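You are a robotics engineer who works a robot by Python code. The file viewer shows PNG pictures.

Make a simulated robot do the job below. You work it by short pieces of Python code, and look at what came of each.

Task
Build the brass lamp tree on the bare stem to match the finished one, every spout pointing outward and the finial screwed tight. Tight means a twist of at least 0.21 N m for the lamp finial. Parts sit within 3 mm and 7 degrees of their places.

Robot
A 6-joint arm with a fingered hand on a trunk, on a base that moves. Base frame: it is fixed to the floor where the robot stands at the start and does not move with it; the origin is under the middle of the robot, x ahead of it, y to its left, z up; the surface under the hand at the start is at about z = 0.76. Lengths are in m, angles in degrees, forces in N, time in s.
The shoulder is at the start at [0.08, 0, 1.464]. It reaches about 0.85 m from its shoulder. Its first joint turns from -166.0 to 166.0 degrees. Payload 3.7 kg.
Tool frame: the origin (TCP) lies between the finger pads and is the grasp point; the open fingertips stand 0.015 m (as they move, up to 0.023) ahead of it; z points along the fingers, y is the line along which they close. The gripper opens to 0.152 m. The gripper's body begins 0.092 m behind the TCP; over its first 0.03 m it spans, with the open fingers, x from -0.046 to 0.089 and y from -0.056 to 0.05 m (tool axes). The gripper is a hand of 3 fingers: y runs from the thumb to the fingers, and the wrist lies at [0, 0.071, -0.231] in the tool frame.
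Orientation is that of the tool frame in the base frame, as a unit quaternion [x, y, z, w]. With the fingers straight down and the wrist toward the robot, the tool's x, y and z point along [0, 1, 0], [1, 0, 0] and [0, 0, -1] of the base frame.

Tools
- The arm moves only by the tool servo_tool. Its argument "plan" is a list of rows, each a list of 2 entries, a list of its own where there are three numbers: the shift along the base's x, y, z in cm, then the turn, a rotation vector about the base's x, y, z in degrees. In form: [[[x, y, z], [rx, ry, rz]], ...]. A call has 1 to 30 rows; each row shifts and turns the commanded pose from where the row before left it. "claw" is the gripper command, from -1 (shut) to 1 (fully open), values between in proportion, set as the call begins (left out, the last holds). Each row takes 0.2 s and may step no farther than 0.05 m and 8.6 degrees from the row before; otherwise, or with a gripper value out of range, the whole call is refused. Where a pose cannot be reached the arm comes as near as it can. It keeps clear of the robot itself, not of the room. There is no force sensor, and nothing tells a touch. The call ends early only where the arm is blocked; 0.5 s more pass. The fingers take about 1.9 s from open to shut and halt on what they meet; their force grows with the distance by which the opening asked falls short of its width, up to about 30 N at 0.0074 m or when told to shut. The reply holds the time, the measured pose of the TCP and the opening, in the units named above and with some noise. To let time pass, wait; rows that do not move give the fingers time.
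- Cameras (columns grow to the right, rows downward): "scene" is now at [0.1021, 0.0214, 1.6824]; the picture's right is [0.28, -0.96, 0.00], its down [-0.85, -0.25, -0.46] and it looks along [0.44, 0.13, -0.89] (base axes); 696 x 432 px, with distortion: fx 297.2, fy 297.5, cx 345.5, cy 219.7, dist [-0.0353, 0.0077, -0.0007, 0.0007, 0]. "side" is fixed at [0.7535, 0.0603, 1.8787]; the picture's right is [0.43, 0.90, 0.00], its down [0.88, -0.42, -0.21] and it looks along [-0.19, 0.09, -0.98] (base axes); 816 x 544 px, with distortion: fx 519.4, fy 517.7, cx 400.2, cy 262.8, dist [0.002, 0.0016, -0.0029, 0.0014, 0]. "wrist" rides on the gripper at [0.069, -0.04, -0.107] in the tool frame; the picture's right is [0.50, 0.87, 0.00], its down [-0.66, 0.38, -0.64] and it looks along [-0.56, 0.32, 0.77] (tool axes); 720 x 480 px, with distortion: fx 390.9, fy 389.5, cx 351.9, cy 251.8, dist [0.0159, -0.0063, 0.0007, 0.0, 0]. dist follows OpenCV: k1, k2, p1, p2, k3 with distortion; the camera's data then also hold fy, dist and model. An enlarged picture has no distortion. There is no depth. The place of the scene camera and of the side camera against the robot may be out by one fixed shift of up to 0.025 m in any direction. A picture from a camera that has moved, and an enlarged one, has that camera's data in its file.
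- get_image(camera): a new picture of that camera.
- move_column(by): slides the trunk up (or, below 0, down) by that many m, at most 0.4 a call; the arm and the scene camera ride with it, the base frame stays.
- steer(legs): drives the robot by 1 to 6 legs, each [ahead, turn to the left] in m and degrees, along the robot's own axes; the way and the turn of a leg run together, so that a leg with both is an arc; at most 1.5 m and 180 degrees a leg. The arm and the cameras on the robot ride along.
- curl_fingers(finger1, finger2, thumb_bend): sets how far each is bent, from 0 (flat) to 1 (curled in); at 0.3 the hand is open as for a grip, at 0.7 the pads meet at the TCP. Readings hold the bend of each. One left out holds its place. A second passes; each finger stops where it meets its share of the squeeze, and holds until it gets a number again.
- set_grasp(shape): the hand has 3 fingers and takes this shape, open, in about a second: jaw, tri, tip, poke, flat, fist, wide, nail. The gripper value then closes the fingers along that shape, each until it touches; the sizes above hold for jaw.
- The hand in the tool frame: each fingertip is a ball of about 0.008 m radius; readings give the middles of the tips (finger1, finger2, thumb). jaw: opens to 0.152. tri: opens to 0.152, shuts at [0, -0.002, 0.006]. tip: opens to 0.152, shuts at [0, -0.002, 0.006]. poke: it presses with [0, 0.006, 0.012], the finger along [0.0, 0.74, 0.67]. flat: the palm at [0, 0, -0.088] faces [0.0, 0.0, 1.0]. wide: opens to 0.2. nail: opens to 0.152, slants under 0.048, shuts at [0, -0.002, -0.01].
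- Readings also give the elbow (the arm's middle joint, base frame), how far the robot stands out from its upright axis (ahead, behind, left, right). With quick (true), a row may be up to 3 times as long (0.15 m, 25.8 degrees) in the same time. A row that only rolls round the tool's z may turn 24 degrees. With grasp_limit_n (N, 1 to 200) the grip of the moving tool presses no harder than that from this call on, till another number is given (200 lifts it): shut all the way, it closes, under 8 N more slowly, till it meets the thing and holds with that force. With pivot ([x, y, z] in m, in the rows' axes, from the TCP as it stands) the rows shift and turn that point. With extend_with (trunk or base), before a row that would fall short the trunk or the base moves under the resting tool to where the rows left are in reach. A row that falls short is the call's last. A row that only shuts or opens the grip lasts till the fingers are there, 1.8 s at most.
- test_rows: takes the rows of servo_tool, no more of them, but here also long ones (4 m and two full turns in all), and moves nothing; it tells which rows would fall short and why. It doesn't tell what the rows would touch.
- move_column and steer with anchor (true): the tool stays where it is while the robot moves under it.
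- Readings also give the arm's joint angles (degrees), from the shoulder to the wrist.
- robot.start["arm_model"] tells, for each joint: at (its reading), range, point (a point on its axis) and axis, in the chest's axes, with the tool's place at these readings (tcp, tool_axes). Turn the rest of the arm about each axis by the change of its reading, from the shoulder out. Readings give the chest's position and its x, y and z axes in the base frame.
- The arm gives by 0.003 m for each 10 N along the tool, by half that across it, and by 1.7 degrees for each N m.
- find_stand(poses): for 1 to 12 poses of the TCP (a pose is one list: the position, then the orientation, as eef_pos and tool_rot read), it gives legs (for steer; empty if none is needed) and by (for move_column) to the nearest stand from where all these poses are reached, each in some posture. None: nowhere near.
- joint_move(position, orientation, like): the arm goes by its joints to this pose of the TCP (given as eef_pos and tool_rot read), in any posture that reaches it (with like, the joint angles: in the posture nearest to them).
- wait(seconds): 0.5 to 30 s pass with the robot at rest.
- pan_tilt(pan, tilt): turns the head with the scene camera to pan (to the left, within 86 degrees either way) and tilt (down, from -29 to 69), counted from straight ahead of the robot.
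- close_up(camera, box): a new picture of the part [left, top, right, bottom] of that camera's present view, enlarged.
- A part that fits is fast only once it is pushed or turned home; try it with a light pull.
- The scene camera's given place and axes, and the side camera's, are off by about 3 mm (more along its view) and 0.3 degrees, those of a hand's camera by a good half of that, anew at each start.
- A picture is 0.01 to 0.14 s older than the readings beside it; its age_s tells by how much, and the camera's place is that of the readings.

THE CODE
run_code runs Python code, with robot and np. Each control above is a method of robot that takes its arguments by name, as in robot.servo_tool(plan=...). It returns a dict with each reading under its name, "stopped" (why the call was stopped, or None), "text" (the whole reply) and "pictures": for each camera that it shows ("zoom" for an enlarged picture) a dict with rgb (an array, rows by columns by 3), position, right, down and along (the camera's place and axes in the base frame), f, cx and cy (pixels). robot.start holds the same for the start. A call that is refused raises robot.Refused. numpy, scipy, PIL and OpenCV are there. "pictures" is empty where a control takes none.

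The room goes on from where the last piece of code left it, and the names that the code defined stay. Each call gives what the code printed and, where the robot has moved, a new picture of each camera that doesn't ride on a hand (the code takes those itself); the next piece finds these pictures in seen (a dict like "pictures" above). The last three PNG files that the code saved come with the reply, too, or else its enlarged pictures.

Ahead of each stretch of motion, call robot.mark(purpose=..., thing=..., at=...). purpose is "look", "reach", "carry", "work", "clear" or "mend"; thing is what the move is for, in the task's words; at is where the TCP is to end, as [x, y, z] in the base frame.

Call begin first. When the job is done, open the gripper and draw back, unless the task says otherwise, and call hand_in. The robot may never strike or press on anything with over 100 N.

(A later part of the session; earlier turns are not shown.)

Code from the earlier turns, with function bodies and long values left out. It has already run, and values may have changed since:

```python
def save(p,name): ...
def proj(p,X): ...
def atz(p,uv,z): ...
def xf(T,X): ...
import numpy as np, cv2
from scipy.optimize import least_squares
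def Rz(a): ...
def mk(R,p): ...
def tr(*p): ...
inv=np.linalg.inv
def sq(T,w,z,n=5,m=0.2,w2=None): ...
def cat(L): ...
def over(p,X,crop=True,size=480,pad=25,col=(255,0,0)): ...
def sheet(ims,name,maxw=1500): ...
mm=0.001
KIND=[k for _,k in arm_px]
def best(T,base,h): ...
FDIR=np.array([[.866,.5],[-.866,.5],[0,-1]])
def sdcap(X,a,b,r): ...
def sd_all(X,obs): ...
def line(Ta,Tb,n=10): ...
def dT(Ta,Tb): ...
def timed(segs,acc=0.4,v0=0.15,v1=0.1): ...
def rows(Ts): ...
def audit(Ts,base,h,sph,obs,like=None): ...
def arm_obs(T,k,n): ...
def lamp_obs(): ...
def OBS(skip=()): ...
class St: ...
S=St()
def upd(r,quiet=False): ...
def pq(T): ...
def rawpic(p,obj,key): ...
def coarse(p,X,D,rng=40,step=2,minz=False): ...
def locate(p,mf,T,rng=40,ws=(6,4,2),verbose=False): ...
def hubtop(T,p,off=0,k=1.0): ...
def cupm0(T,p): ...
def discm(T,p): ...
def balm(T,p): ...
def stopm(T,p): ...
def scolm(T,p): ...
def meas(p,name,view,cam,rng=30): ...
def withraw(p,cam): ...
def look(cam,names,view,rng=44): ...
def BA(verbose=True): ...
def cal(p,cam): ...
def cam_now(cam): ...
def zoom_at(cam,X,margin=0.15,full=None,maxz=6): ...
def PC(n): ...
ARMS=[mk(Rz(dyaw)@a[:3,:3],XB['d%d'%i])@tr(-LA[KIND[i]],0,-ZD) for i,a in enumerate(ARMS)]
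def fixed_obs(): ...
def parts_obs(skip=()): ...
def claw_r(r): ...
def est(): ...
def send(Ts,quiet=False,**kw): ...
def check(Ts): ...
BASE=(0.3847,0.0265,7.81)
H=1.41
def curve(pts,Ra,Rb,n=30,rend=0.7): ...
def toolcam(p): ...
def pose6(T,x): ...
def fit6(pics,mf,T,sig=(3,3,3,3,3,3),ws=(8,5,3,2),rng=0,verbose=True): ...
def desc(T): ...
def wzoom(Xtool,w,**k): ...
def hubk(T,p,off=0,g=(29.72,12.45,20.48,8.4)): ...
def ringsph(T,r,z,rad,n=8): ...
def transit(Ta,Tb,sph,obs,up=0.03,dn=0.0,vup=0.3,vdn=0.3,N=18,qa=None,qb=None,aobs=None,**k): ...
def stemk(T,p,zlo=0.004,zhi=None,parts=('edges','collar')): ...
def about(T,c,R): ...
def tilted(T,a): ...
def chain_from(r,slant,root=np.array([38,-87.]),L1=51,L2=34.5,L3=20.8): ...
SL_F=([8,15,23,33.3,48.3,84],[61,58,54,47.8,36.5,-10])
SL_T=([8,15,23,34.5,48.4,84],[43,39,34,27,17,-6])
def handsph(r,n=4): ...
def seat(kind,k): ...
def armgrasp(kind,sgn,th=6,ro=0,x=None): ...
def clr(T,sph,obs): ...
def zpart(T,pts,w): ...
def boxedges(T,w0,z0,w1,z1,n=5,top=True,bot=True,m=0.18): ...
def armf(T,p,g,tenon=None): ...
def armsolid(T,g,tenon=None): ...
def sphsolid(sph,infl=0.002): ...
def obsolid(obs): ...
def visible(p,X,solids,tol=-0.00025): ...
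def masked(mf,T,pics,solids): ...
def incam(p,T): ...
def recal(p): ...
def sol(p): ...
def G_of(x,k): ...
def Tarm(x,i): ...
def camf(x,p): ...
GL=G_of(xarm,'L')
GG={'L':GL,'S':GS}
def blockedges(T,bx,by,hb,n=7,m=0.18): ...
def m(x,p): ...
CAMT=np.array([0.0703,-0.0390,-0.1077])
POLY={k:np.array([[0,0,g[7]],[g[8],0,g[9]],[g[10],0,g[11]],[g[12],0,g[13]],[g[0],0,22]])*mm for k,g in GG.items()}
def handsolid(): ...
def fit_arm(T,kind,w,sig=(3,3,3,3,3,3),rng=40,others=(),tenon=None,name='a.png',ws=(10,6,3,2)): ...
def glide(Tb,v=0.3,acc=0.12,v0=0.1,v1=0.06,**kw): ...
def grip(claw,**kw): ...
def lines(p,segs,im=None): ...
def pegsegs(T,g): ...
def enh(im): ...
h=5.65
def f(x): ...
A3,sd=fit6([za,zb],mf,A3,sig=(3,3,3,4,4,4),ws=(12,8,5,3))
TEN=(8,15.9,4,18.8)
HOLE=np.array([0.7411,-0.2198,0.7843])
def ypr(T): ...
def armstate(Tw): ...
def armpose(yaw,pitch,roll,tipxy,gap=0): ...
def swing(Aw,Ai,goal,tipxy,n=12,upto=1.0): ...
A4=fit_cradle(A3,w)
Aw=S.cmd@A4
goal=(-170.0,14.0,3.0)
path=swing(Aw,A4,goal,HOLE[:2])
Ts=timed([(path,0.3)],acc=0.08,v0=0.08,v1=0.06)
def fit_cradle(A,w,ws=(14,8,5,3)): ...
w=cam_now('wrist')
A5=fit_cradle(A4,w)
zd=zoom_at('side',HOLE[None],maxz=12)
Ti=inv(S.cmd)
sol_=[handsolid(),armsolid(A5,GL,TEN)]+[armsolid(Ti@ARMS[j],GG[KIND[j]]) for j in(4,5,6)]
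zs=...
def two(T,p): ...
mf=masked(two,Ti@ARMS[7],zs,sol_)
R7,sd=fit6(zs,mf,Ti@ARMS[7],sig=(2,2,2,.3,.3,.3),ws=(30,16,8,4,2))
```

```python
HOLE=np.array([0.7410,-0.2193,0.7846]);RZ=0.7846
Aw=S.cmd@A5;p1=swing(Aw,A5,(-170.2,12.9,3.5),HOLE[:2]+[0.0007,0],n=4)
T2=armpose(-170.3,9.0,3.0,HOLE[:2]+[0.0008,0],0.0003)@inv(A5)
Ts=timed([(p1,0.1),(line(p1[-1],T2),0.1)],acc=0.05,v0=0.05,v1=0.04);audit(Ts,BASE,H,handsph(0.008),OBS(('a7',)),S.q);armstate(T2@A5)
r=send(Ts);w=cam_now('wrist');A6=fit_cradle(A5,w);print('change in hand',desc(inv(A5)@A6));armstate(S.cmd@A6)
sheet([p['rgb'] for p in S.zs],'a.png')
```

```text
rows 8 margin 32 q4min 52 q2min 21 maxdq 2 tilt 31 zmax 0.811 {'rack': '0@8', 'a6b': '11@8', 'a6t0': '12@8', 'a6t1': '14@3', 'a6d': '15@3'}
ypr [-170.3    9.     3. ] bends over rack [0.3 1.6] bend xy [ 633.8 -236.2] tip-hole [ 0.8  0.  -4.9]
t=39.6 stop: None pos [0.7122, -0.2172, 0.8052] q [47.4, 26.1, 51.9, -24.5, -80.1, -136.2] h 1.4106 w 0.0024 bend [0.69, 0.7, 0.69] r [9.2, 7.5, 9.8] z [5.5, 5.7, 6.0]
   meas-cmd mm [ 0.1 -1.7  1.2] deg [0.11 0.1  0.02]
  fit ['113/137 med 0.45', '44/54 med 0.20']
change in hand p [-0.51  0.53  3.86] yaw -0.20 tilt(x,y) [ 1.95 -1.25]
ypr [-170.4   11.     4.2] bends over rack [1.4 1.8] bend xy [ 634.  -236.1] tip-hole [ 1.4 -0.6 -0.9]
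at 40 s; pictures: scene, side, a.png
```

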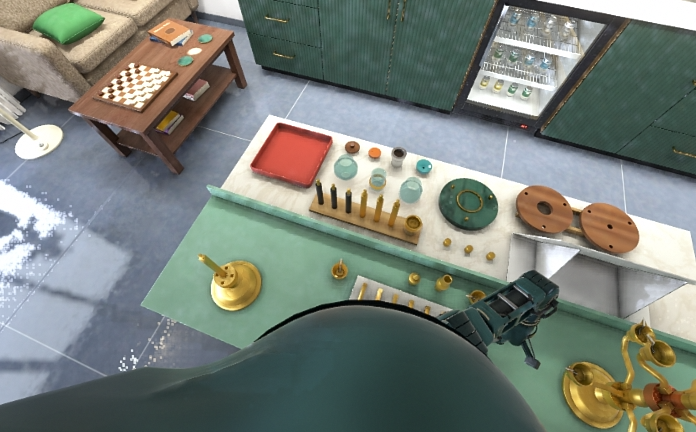

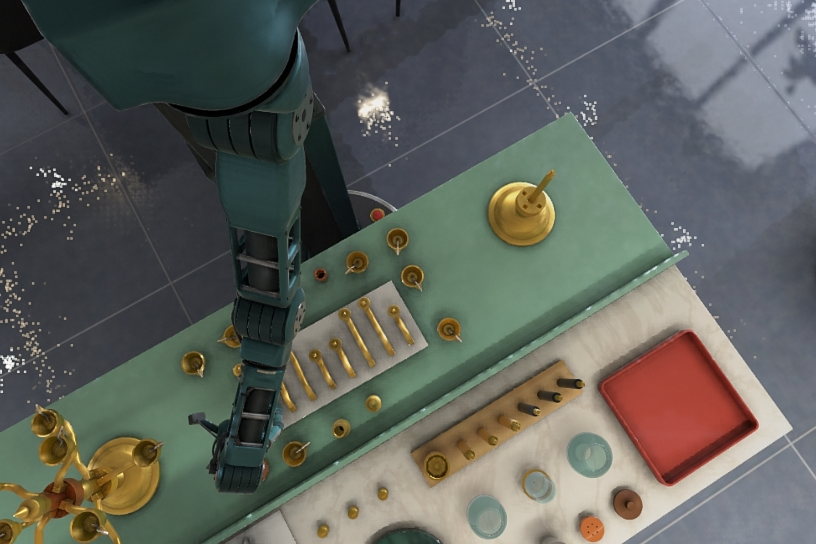

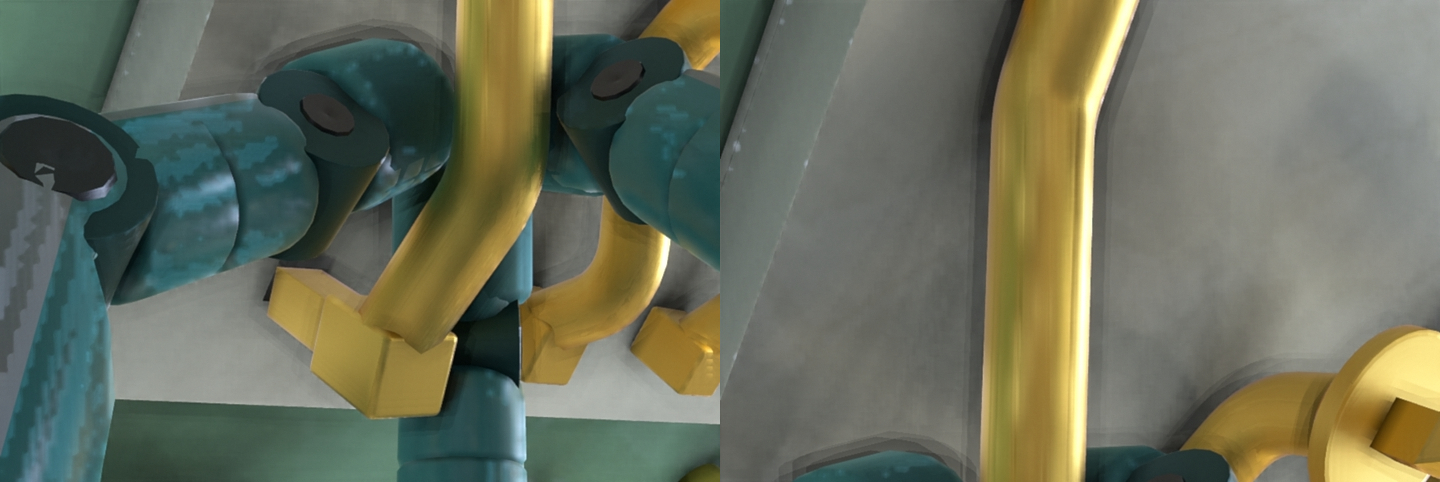

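```python
zt=zpart(A6,[[-7,7,-22],[7,-7,-22],[7,7,0],[-7,-7,0]],w)
def tensegs(T,ten):
    c=np.array([(1,1),(-1,1),(-1,-1),(1,-1)])/2;lv=[xf(T,np.c_[c*w_,np.full(4,z_)]*mm) for w_,z_ in((ten[0],0),(ten[0],-ten[1]),(ten[2],-ten[3]))]
    return [(l[i],l[i-1]) for l in lv for i in range(4)]+[(lv[j][i],lv[j+1][i]) for j in(0,1) for i in range(4)]
hc4=xf(inv(S.cmd)@mk(Rz(3.8),HOLE),np.array([(1,1,0),(-1,1,0),(-1,-1,0),(1,-1,0)])*0.0046)
im=lines(zt,tensegs(A6,TEN));
for i in range(4):
    u=(proj(zt,hc4[[i,i-1]])*16).astype(int);cv2.line(im,tuple(u[0]),tuple(u[1]),(0,255,255),1,cv2.LINE_AA,4)
sheet([enh(zt['rgb']),im],'a.png')
```

```text
at 40 s; pictures: a.png
```

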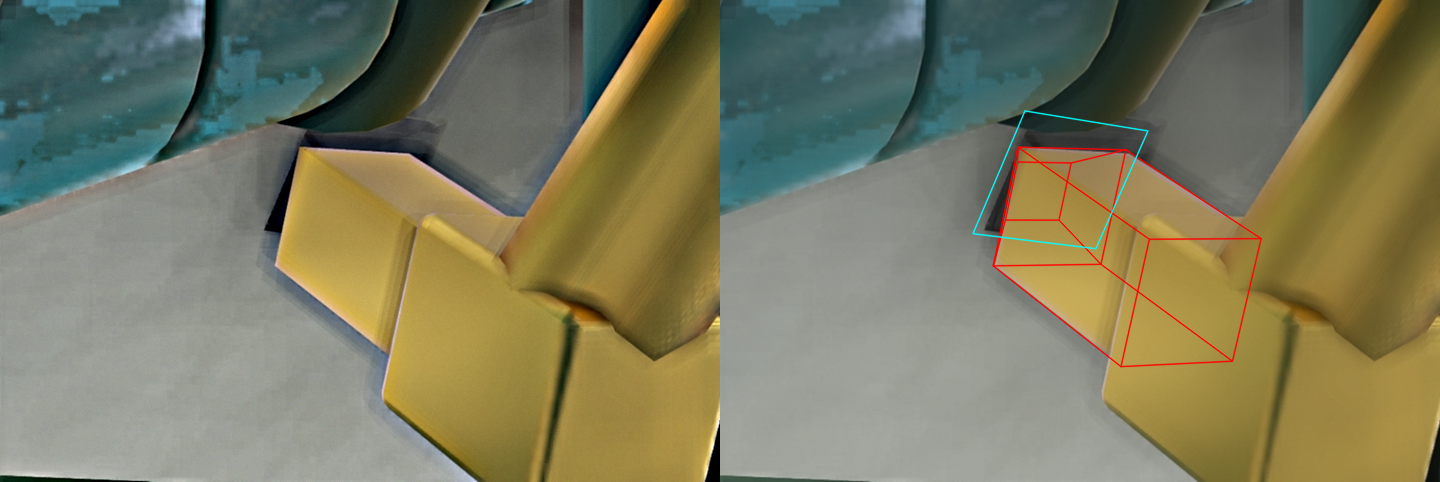

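```python
def fingercaps(tips):
    out=[]
    for k,t in enumerate(tips):
        r=np.hypot(*t[:2])*1000;c=chain_from(r,np.interp(r,*(SL_T if k==2 else SL_F)))*mm;d=FDIR[k]
        Pp=np.array([[a[0]*d[0],a[0]*d[1],a[1]] for a in c]);Pp[:2]+=t-Pp[0];out.append(Pp)
    return out
def gaps(A,tips,g=GL):
    f=armsolid(A,g,TEN);o=[]
    for Pp in fingercaps(tips):
        t=np.linspace(0,1,15)[:,None];X=np.r_[Pp[0]+t*(Pp[1]-Pp[0]),Pp[1]+t*(Pp[2]-Pp[1])];d=f(X);o.append((round(1000*d.min(),1),int(d.argmin())))
    return o
old=np.array([[0.0063,0.0022,0.0017],[-0.0049,0.0029,0.0031],[-0.0001,-0.0082,0.0018]])
print('cradled',gaps(A3,old),gaps(A5,old));print('now',gaps(A6,S.tips),S.tips)
for dz in(2,4,6,8): print(dz,gaps(inv(tr(0,0,dz*mm)@S.cmd)@S.cmd@A6,S.tips))
print('tips over rack',(xf(S.cmd,S.tips)[:,2]-RZ)*1000)
```

```text
cradled [(np.float64(5.3), 6), (np.float64(7.4), 20), (np.float64(8.6), 4)] [(np.float64(5.4), 6), (np.float64(6.8), 20), (np.float64(8.2), 4)]
now [(np.float64(9.8), 7), (np.float64(9.0), 20), (np.float64(14.7), 6)] [[ 0.0078  0.0049  0.0055]
 [-0.006   0.0045  0.0057]
 [ 0.0004 -0.0098  0.006 ]]
2 [(np.float64(9.5), 6), (np.float64(9.0), 20), (np.float64(12.9), 6)]
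4 [(np.float64(9.1), 5), (np.float64(9.0), 20), (np.float64(11.2), 5)]
6 [(np.float64(8.8), 4), (np.float64(9.1), 19), (np.float64(9.4), 5)]
8 [(np.float64(8.4), 2), (np.float64(9.3), 19), (np.float64(7.7), 4)]
tips over rack [19.2044 14.3466 10.4866]
at 40 s; pictures: none, as the robot has not moved
```

```python
T1=tr(0,0,0.010)@S.cmd;T2=tr(-0.0018,0.0004,0)@about(T1,HOLE,Rz(-5.0))
Ts=timed([(line(S.cmd,T1),0.08),(line(T1,T2),0.2)],acc=0.06,v0=0.05,v1=0.05);audit(Ts,BASE,H,handsph(0.008),OBS(('a7',)),S.q)
r=send(Ts);w=cam_now('wrist');A7=fit_cradle(A5@tr(0,0,-0.002),w,ws=(30,18,10,5));armstate(S.cmd@A7)
def holeview(A):
    zt=zpart(A,[[-7,7,-22],[7,-7,-22],[7,7,0],[-7,-7,0]],w);im=lines(zt,tensegs(A,TEN))
    hc4=xf(inv(S.cmd)@mk(Rz(3.8),HOLE+[0,0.0005,0]),np.array([(1,1,0),(-1,1,0),(-1,-1,0),(1,-1,0)])*0.00455)
    for i in range(4):
        u=(proj(zt,hc4[[i,i-1]])*16).astype(int);cv2.line(im,tuple(u[0]),tuple(u[1]),(0,255,255),1,cv2.LINE_AA,4)
    sheet(S.ims+[im],'a.png',2000)
holeview(A7)
```

```text
rows 8 margin 31 q4min 52 q2min 25 maxdq 1 tilt 31 zmax 0.814 {'rack': '0@0', 'a6b': '11@0', 'a6t0': '12@0', 'a6t1': '13@8', 'a6d': '16@0'}
t=41.7 stop: None pos [0.711, -0.2121, 0.8131] q [48.1, 25.1, 55.7, -24.0, -84.3, -133.5] h 1.4105 w 0.0 bend [0.7, 0.7, 0.7] r [6.7, 6.3, 7.1] z [6.9, 7.1, 6.3]
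   meas-cmd mm [ 0.3  0.5 -0.9] deg [0.16 0.08 0.01]
  fit ['58/121 med 0.70', '25/49 med 0.66']
ypr [-169.6   11.    16.9] bends over rack [11.5 11.7] bend xy [ 631.4 -239.4] tip-hole [-0.5 -8.7 10.2]
at 42 s; pictures: scene, side, a.png
```

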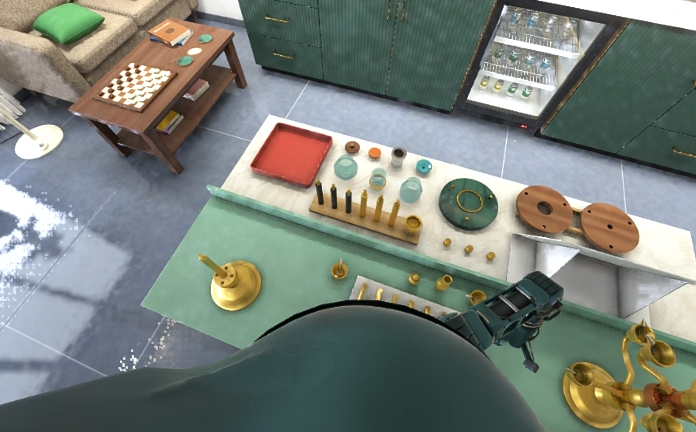

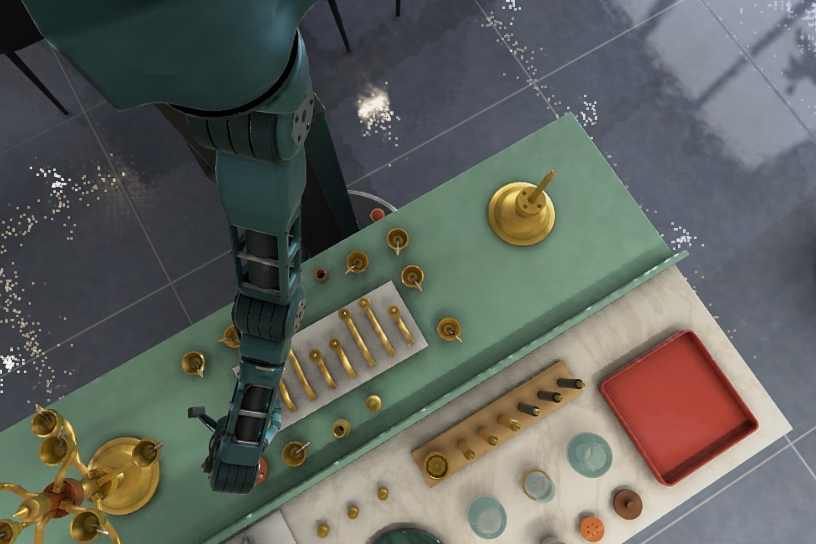

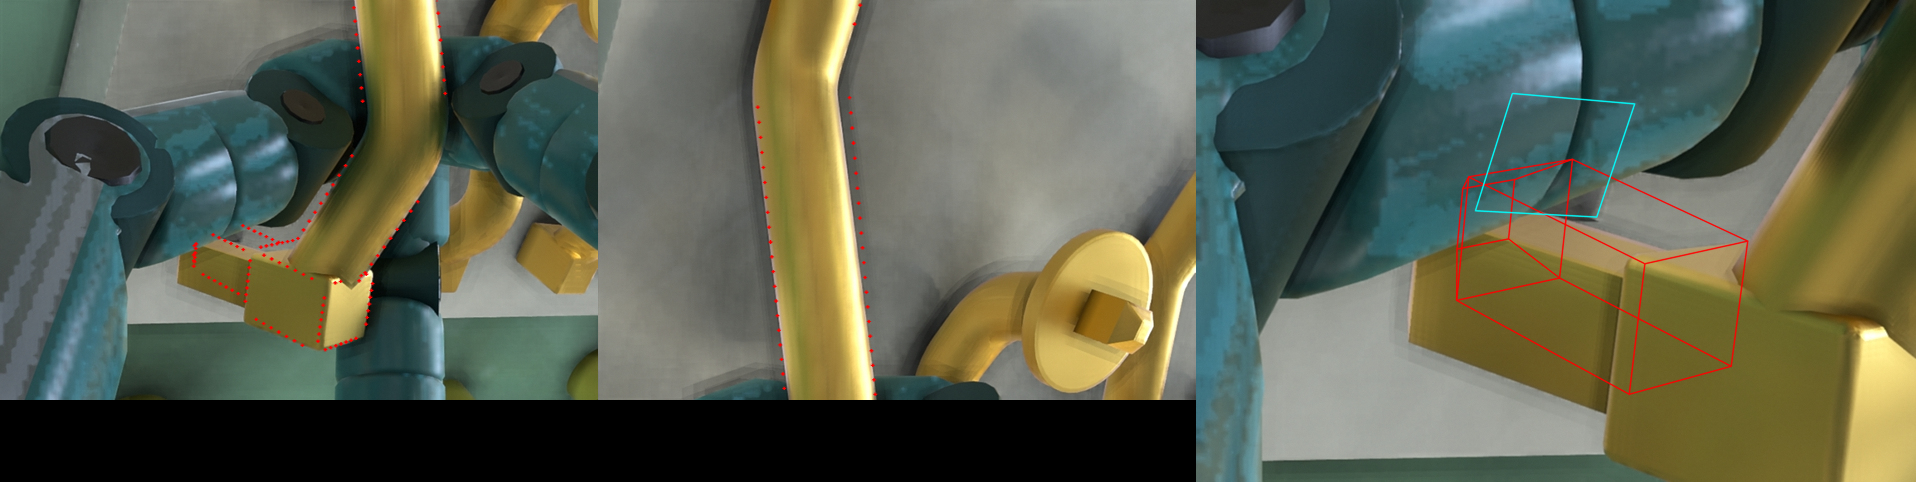

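```python
def seed(A,obs):
    def f(x):
        T=pose6(A,x);return np.concatenate([(proj(p,xf(T,np.array(X)*mm))[0]-uv) for p,X,uv in obs]+[x/30])
    s=least_squares(f,np.zeros(6));print('seed res',np.abs(s.fun).max().round(1));return pose6(A,s.x)
k_=S.zs[0]['rgb'].shape[0]/400;za,zb=S.zs
ob=[(za,X,np.array(uv)*k_) for X,uv in [((h,h,17),(327,280)),((h,-h,17),(372,270)),((-h,-h,17),(366,338)),((-h,h,17),(325,349)),((h,h,0),(249,256)),((-h,h,0),(245,320)),((-4,4,-15.9),(178,283))]]+[(zb,(82.7,0,5.6),np.array((795-598,90))*k_)]
A7=fit_cradle(seed(A5,ob),w,ws=(8,5,3));armstate(S.cmd@A7);print(gaps(A7,S.tips));print('rel to A5',desc(inv(A5)@A7),'hand axis in arm frame',-A7[2,:3])
```

```text
seed res 7.3
  fit ['101/137 med 0.67', '45/53 med 0.30']
ypr [-172.8   16.5   21.3] bends over rack [4.1 2. ] bend xy [ 633.5 -233.1] tip-hole [  2.4 -10.7  11.7]
[(np.float64(9.2), 7), (np.float64(9.2), 21), (np.float64(10.3), 7)]
rel to A5 p [-0.9   5.87  4.52] yaw 2.01 tilt(x,y) [  7.84 -17.38] hand axis in arm frame [-0.5036  0.6798  0.5331]
at 42 s; pictures: a.png
```

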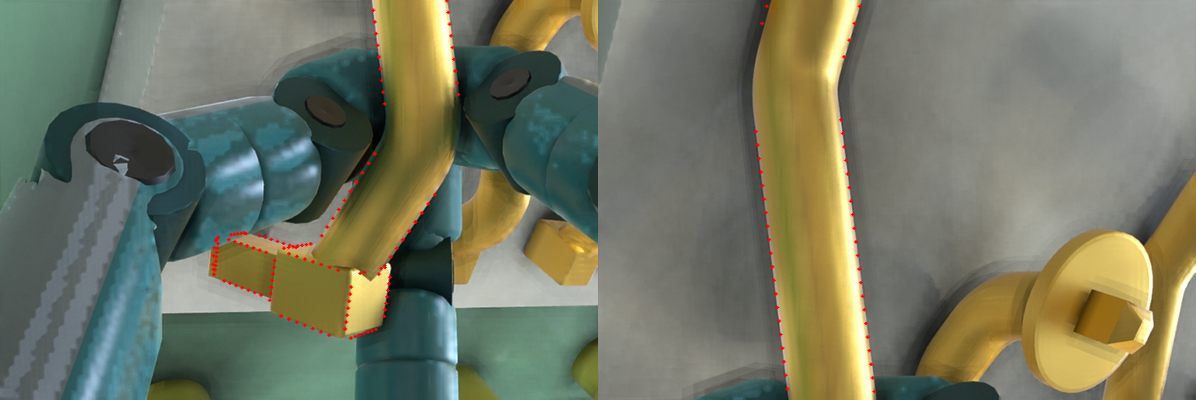

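```python
HOLE=np.array([0.7410,-0.2188,0.7846])
Aw=S.cmd@A7;g0=xf(Aw,POLY['L'][2:4])[:,2].min()-0.0059-RZ
def handclear(T):
    o=[];ob=[x for x in OBS(('a7',)) if x[0] not in('table',)]
    for Pp in fingercaps(S.tips):
        t=np.linspace(0,1,8)[:,None];X=xf(T,np.concatenate([Pp[i]+t*(Pp[i+1]-Pp[i]) for i in range(3)]));d=sd_all(X,ob)-0.0095;o.append((round(1000*d.min(),1),ob[d.min(0).argmin()][0],int(d.min(1).argmin())))
    return str(o).replace('np.float64','')
for roll in(14,10,6):
    for pitch in(12,9.5):
        Tt=armpose(-173.3,pitch,roll,HOLE[:2]+[0.0005,-0.0005],0.0015);print(roll,pitch,end=' ');armstate(Tt);T=Tt@inv(A7);print('    ',handclear(T),'margin',int(best(T,BASE,H)),clr(T,handsph(0.008)[30:],OBS(('a7',))))
```

```text
14 12 ypr [-173.3   12.    14. ] bends over rack [1.6 1.5] bend xy [ 631.8 -225. ] tip-hole [ 0.5 -0.5  1.5]
     [((9.5), 'a6t1', 0), ((5.4), 'a6t0', 5), ((6.4), 'rack', 0)] margin 1 (np.float64(49.5), 'refsp94')
14 9.5 ypr [-173.3    9.5   14. ] bends over rack [1.5 2.4] bend xy [ 632.2 -225. ] tip-hole [ 0.5 -0.5 -2.3]
     [((8.7), 'a6t1', 0), ((4.4), 'a6b', 7), ((4.0), 'rack', 0)] margin -51 (np.float64(50.0), 'refsp94')
10 12 ypr [-173.3   12.    10. ] bends over rack [1.5 1.5] bend xy [ 631.9 -227. ] tip-hole [ 0.5 -0.5  1.1]
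     [((11.8), 'a6t1', 0), ((7.2), 'a6t0', 5), ((7.0), 'rack', 0)] margin -53 (np.float64(43.1), 'refsp94')
10 9.5 ypr [-173.3    9.5   10. ] bends over rack [1.5 2.5] bend xy [ 632.3 -227. ] tip-hole [ 0.5 -0.5 -2.7]
     [((11.0), 'a6t1', 0), ((6.4), 'a6b', 7), ((4.6), 'rack', 0)] margin -62 (np.float64(43.8), 'refsp94')
6 12 ypr [-173.3   12.     6. ] bends over rack [1.5 1.5] bend xy [ 632.1 -229.1] tip-hole [ 0.5 -0.5  0.8]
     [((14.2), 'a6t1', 0), ((9.0), 'a6t0', 5), ((7.6), 'rack', 0)] margin -65 (np.float64(38.6), 'refsp94')
6 9.5 ypr [-173.3    9.5    6. ] bends over rack [1.5 2.6] bend xy [ 632.5 -229. ] tip-hole [ 0.5 -0.5 -2.9]
     [((13.4), 'a6t1', 0), ((7.9), 'rack', 0), ((5.3), 'rack', 0)] margin -74 (np.float64(39.6), 'refsp94')
at 42 s; pictures: none, as the robot has not moved
```

```python
goal=(-173.3,13.5,6.0);path=swing(Aw,A7,goal,HOLE[:2]+[0.0003,-0.0003]);Ts=timed([(path,0.25)],acc=0.06,v0=0.06,v1=0.06);armstate(Ts[-1]@A7)
Tlow=tr(0,0,-0.008)@Ts[-1]
print(robot.test_rows(plan=rows(Ts+[Tlow]))['text']);print([ (h_,int(best(Tlow,BASE,h_))) for h_ in(1.41,1.39,1.37,1.35)])
```

```text
ypr [-173.3   13.5    6. ] bends over rack [2.6 2. ] bend xy [ 631.8 -228.9] tip-hole [ 0.3 -0.3  4.2]
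would fall short: row 11 (row 11: the arm is stretched; short by 0.006 m and 0.0 degrees; the last pose is in reach with the trunk moved by -0.1 m; with extend_with the robot looks for a place from which the rows are in reach)
fingertips at the last pose, as now bent (base frame): [[0.7, -0.204, 0.804], [0.711, -0.201, 0.799], [0.706, -0.211, 0.796]]
[(1.41, -63), (1.39, -51), (1.37, 4), (1.35, 16)]
at 42 s; pictures: scene, side
```

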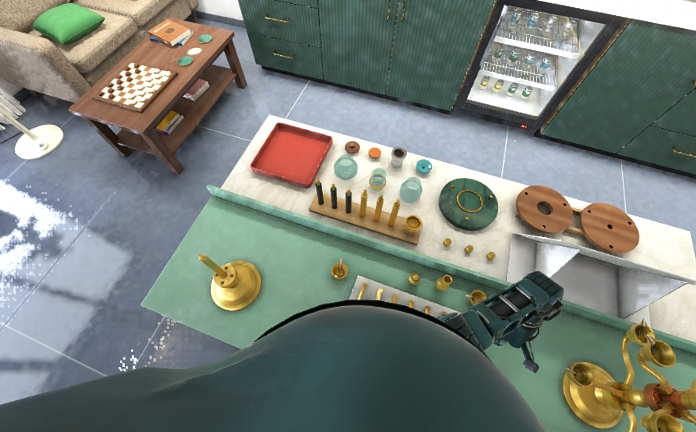

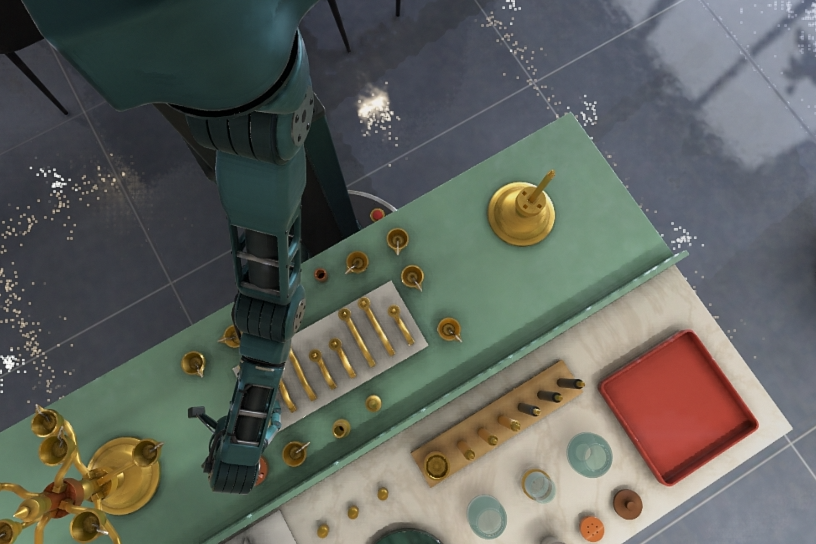

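```python
r=robot.move_column(by=-0.05,anchor=True);upd(r);H=1.36;print(dT(S.cmd,S.T))
w=cam_now('wrist');A8=fit_cradle(A7,w);print('change in hand',desc(inv(A7)@A8));armstate(S.cmd@A8)
```

```text
t=43.0 stop: None pos [0.711, -0.2123, 0.8134] q [48.1, 23.0, 70.1, -24.0, -95.6, -138.5] h 1.3608 w 0.0 bend [0.7, 0.7, 0.7] r [6.7, 6.3, 7.1] z [6.9, 7.1, 6.3]
(array([ 0.0003,  0.0003, -0.0006]), array([ 0.1571, -0.0354, -0.0094]))
  fit ['103/136 med 0.48', '42/54 med 0.11']
change in hand p [0.57 2.08 0.73] yaw -1.33 tilt(x,y) [ 0.36 -2.93]
ypr [-173.9   17.4   23.9] bends over rack [4.  1.4] bend xy [ 632.9 -232.3] tip-hole [  1.8 -13.8  13.3]
at 43 s; pictures: scene, side, a.png
```

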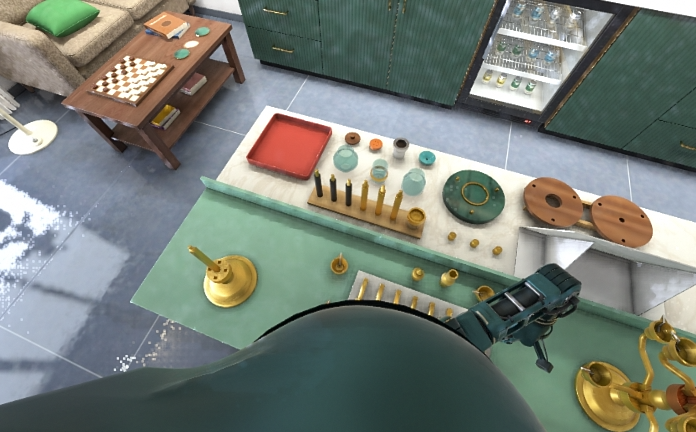

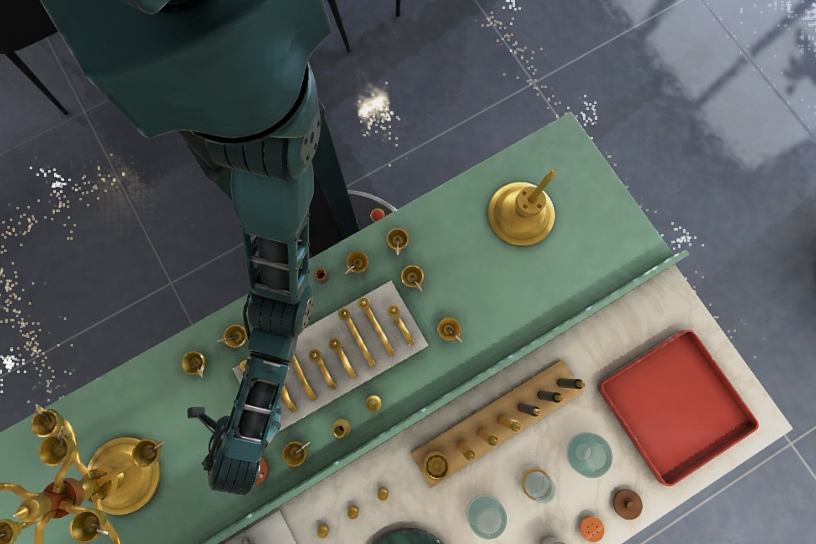

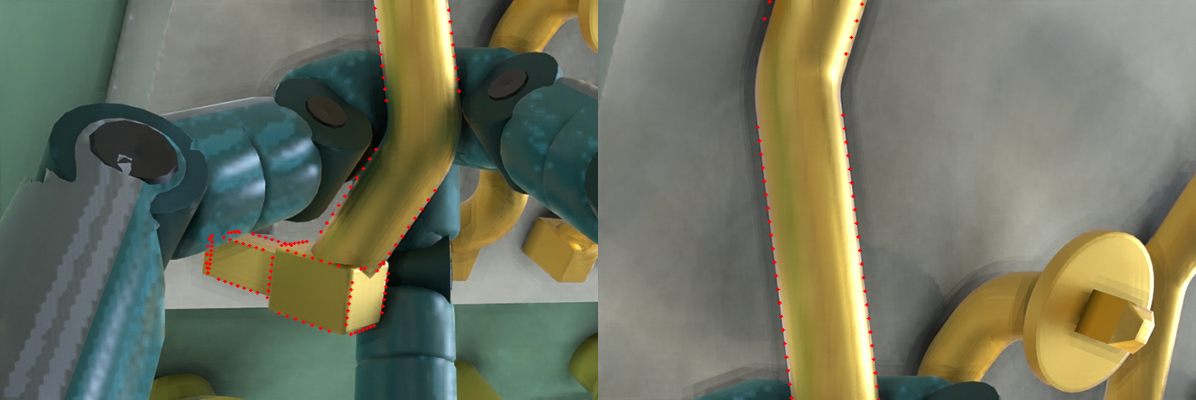

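```python
Aw=S.cmd@A8;goal=(-173.3,13.6,3.0);path=swing(Aw,A8,goal,HOLE[:2]+[0.0,0.0008]);Ts=timed([(path,0.45)],acc=0.15,v0=0.12,v1=0.08);armstate(Ts[-1]@A8)
audit(Ts,BASE,H,handsph(0.008),OBS(('a7',)),S.q);print(handclear(Ts[-1]),handclear(tr(0,0,-0.004)@Ts[-1]))
r=send(Ts);w=cam_now('wrist');A9=fit_cradle(A8,w,ws=(24,14,8,4));print('change in hand',desc(inv(A8)@A9));armstate(S.cmd@A9)
def holeview(A):
    zt=zpart(A,[[-7,7,-22],[7,-7,-22],[7,7,0],[-7,-7,0]],w);im=lines(zt,tensegs(A,TEN))
    hc4=xf(inv(S.cmd)@mk(Rz(3.8),HOLE),np.array([(1,1,0),(-1,1,0),(-1,-1,0),(1,-1,0)])*0.00455)
    for i in range(4):
        u=(proj(zt,hc4[[i,i-1]])*16).astype(int);cv2.line(im,tuple(u[0]),tuple(u[1]),(0,255,255),1,cv2.LINE_AA,4)
    sheet(S.ims+[im],'a.png',2000);S.zt=zt
holeview(A9)
```

```text
ypr [-173.3   13.6    3. ] bends over rack [2.1 1.4] bend xy [ 631.6 -229.3] tip-hole [-0.   0.8  3.7]
rows 8 margin 19 q4min 28 q2min 23 maxdq 8 tilt 50 zmax 0.814 {'a6t0': '6@8', 'a6t1': '6@8', 'rack': '7@8', 'a6b': '10@8', 'a6d': '16@0'}
[((15.3), 'a6t1', 0), ((8.1), 'a6t0', 4), ((10.2), 'rack', 0)] [((13.9), 'a6t1', 0), ((7.5), 'a6t0', 5), ((6.2), 'rack', 0)]
t=45.0 stop: None pos [0.7084, -0.2086, 0.813] q [51.3, 42.2, 27.4, -15.1, -86.6, -146.7] h 1.3611 w 0.0 bend [0.7, 0.7, 0.7] r [6.7, 6.3, 7.1] z [6.9, 7.1, 6.3]
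   meas-cmd mm [-1.1 -0.1  0.1] deg [ 0.21  0.08 -0.17]
  fit ['110/137 med 0.25', '46/54 med 0.19']
change in hand p [-1.84  4.03  0.43] yaw -0.23 tilt(x,y) [  0.88 -14.71]
ypr [-173.5   14.6   17.8] bends over rack [1.5 0.2] bend xy [ 633.8 -230. ] tip-hole [ 2.7 -7.7  5.7]
at 45 s; pictures: scene, side, a.png
```

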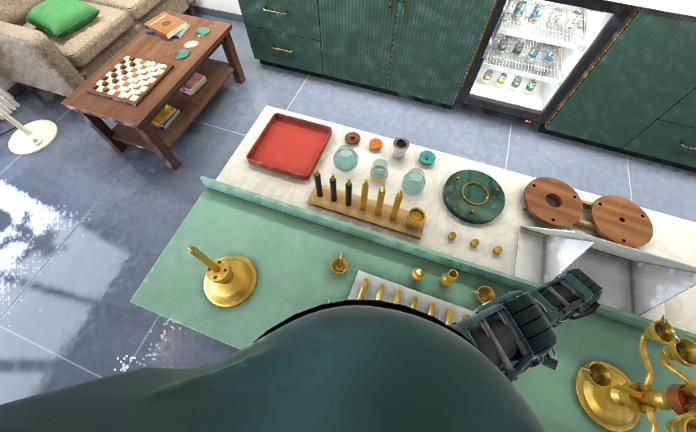

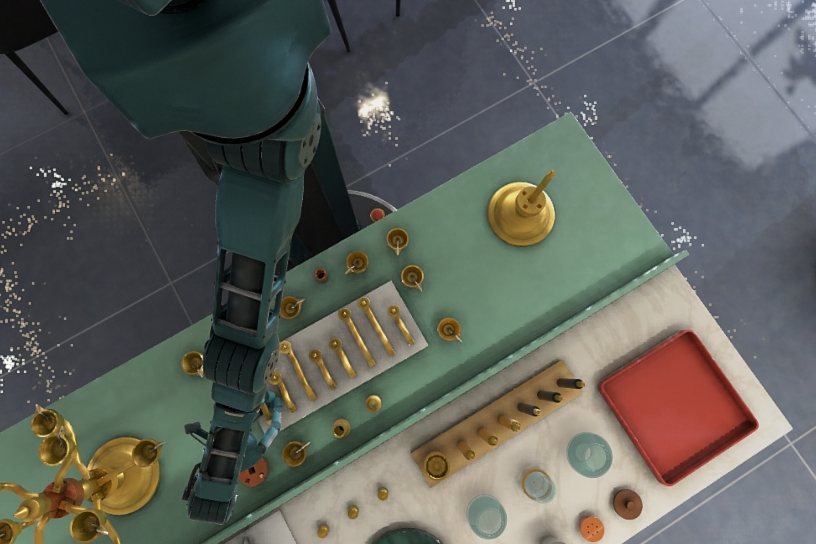

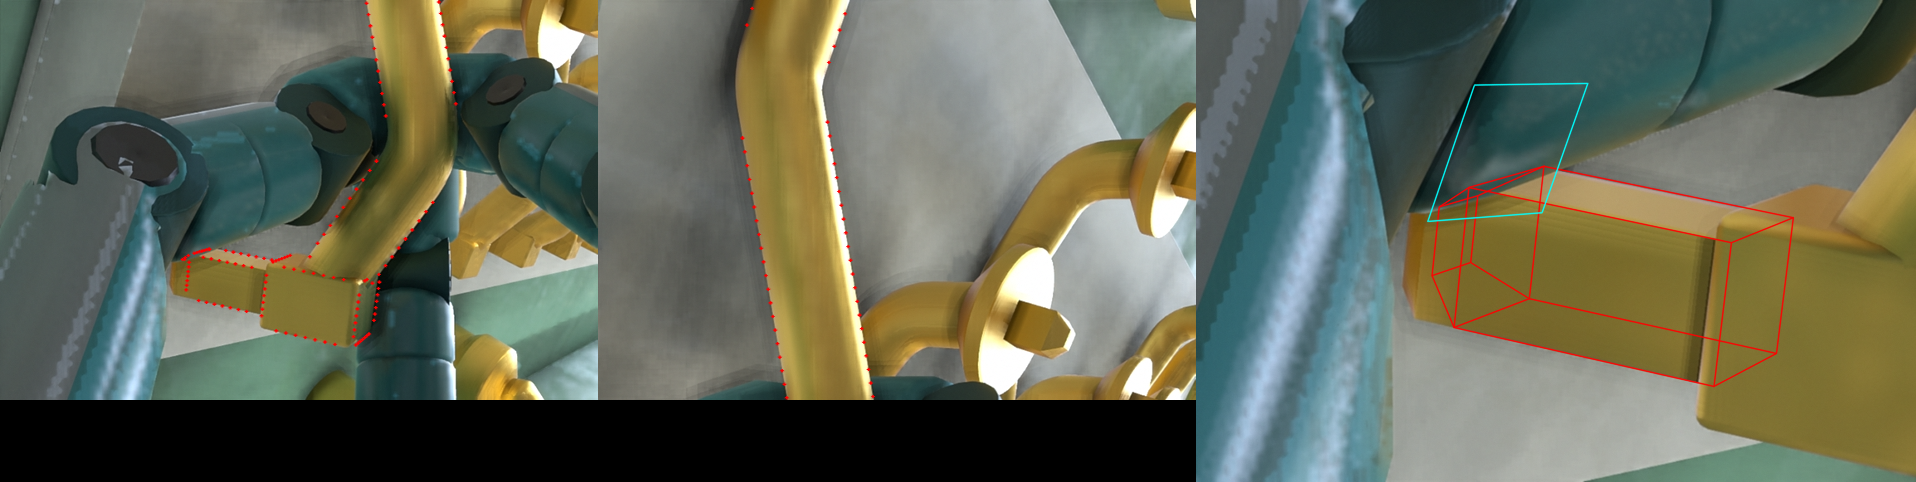

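```python
zk=zpart(A9,[[-9,9,-24],[9,-9,-24],[25,9,28],[-9,-9,22],[-9,9,22]],w);sheet([enh(zk['rgb']),toolcam(w)['rgb']],'a.png')
```

```text
at 45 s; pictures: a.png
```

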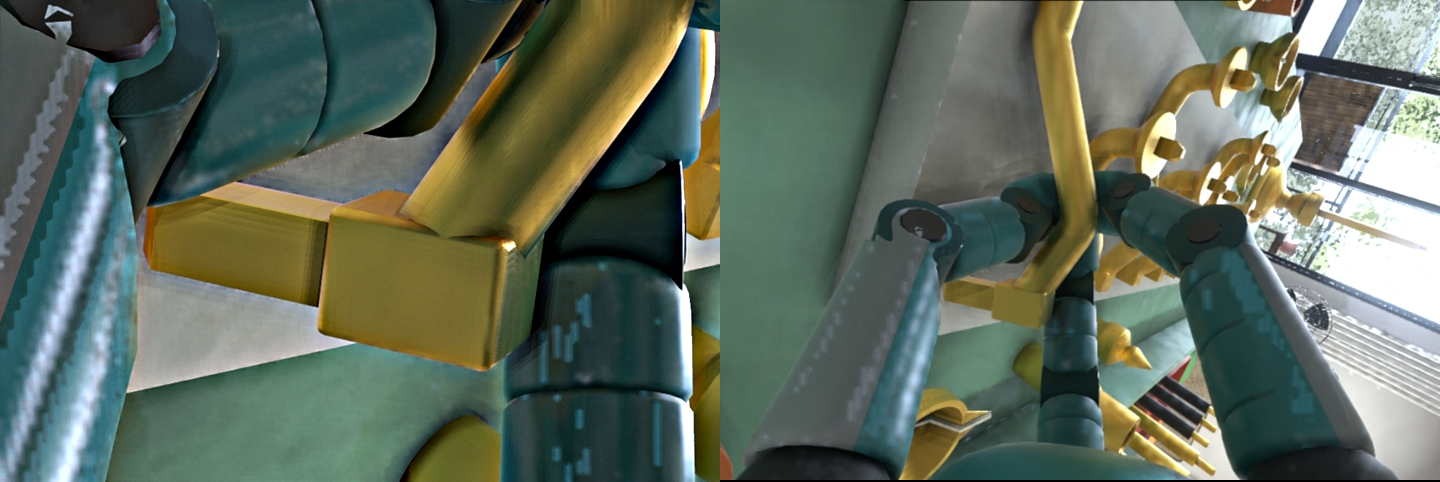

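```python
zt=zpart(A9,[[-5,5,-22],[5,-5,-22],[5,5,-4],[-5,-5,-4]],w)
def stretch(im,lo=1,hi=99):
    f=im.astype(float);a,b=np.percentile(f,lo),np.percentile(f,hi);return np.clip((f-a)/(b-a)*255,0,255).astype(np.uint8)
sheet([stretch(zt['rgb']),lines(zt,tensegs(A9,(8,15.9,8,19)))],'a.png')
c=xf(inv(A9),CAMT)[0];print(c/np.linalg.norm(c),np.linalg.norm(c))
```

```text
[0.2621 0.8856 0.3835] 0.13309556283059096
at 45 s; pictures: a.png
```

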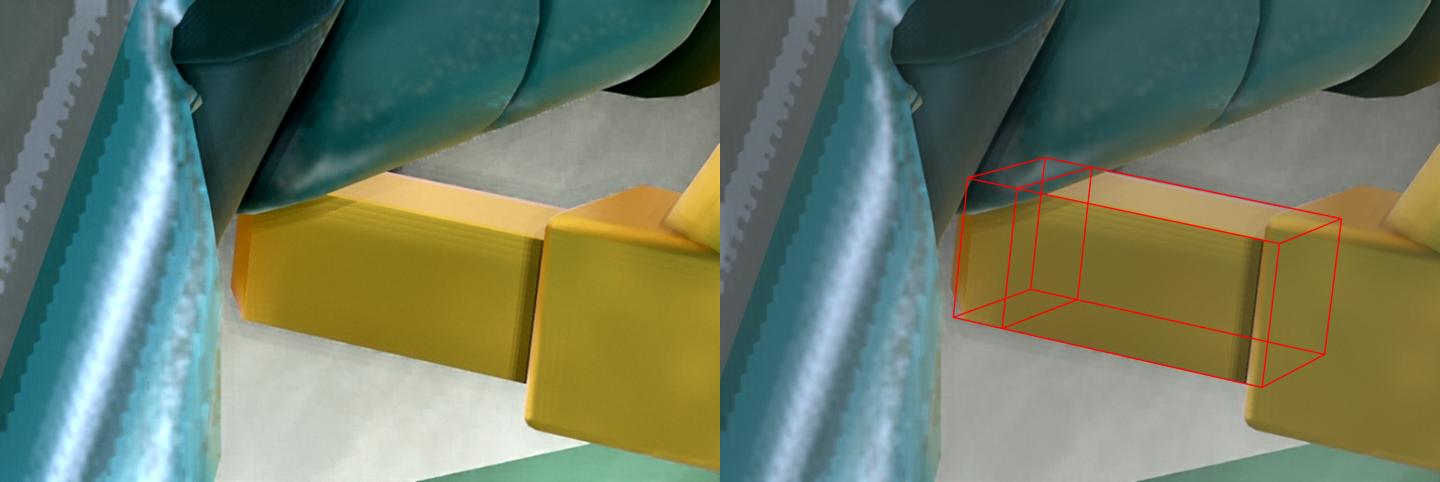

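```python
TEN=(8,18.3,5.2,19.8)
def armstate(Tw):
    b=xf(Tw,POLY['L'][2:4]);tip=xf(Tw,[0,0,-0.0185])[0]
    print('ypr',ypr(Tw),'bends over rack',((b[:,2]-0.0059-RZ)*1000).round(1),'bend xy',(b[1,:2]*1000).round(1),'end-hole',((tip-HOLE)*1000).round(1),'lowest %.1f'%(1000*(min(np.array(tensegs(Tw,TEN))[:,:,2].ravel())-RZ)))
def rackref(w,A,js=(5,6),ws=(30,16,8,4,2)):
    Ti=inv(S.cmd);sol_=[handsolid(),armsolid(A,GL,TEN)]+[armsolid(Ti@ARMS[j],GG[KIND[j]]) for j in(4,5,6)]
    zs=[zpart(Ti@ARMS[6],[[35,9,0],[55,14,33],[85,-14,33],[85,14,45],[55,-14,45]],w),zpart(Ti@ARMS[5],[[70,9,0],[100,14,33],[130,-14,33],[130,14,45],[100,-14,45]],w)]
    two=lambda T,p:cat([armf(T@inv(ARMS[7])@ARMS[j],p,GG[KIND[j]]) for j in js])
    mf=masked(two,Ti@ARMS[7],zs,sol_);R7,sd=fit6(zs,mf,Ti@ARMS[7],sig=(2,2,2,.2,.2,.2),ws=ws);print('old seat now',desc(S.cmd@R7),sd.round(2));return S.cmd@R7
A9=fit_cradle(A9,w,ws=(8,4));armstate(S.cmd@A9);R7=rackref(w,A9)
for z_ in(R7[2,3],): print('corner',xf(inv(mk(Rz(3.8),R7[:3,3])),atz(incam(zt,S.cmd),(401,171),z_))*1000)
print(gaps(A9,S.tips))
```

```text
fit ['102/116 med 0.38', '45/53 med 0.19']
ypr [-173.3   14.4   18.6] bends over rack [1.6 0.4] bend xy [ 633.8 -230.2] end-hole [ 2.7 -7.8  5.9] lowest 3.2
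  fit ['116/135 med 0.39', '188/240 med 0.33']
old seat now p [ 742.22 -219.52  785.71] yaw -176.21 tilt(x,y) [-0.5  -0.07] [0.05 0.22 0.13 0.04 0.05 0.04]
corner [[-0.1903  5.5239  0.    ]]
[(np.float64(7.7), 6), (np.float64(9.7), 21), (np.float64(10.6), 7)]
at 45 s; pictures: a.png
```

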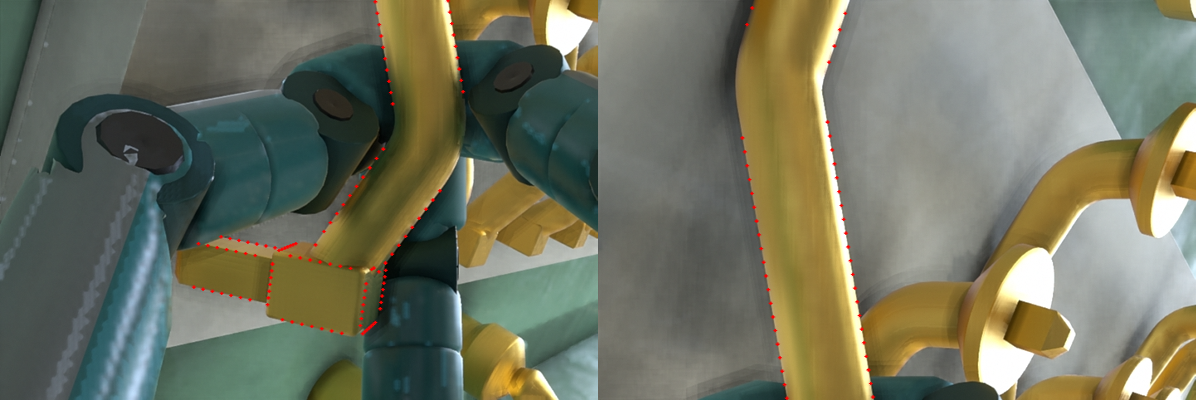

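```python
HOLE=np.array([0.7422,-0.2187,0.7857]);RZ=0.7857
Ts=timed([(line(S.cmd,tr(-0.0011,0.0074,0.0003)@S.cmd),0.08)],acc=0.06,v0=0.05,v1=0.04);print(handclear(Ts[-1]))
r=send(Ts);w=cam_now('wrist');A10=fit_cradle(A9,w,ws=(24,14,8,4));print('change in hand',desc(inv(A9)@A10));armstate(S.cmd@A10);holeview(A10)
```

```text
[((9.2), 'a6t1', 0), ((0.9), 'a6t0', 4), ((10.5), 'rack', 0)]
t=46.2 stop: None pos [0.7071, -0.2011, 0.8135] q [50.7, 39.2, 33.6, -14.9, -89.7, -147.0] h 1.3611 w 0.0 bend [0.7, 0.7, 0.7] r [6.7, 6.3, 7.1] z [6.9, 7.1, 6.3]
   meas-cmd mm [-1.3 -0.   0.3] deg [-0.03  0.04 -0.12]
  fit ['97/115 med 0.35', '45/52 med 0.17']
change in hand p [-0.31  2.59  0.75] yaw 1.62 tilt(x,y) [ 1.63 -5.34]
ypr [-171.2   15.3   24.5] bends over rack [ 0.9 -0.9] bend xy [ 633.5 -227.7] end-hole [ 1.1 -4.3  7.4] lowest 4.5
at 46 s; pictures: scene, side, a.png
```

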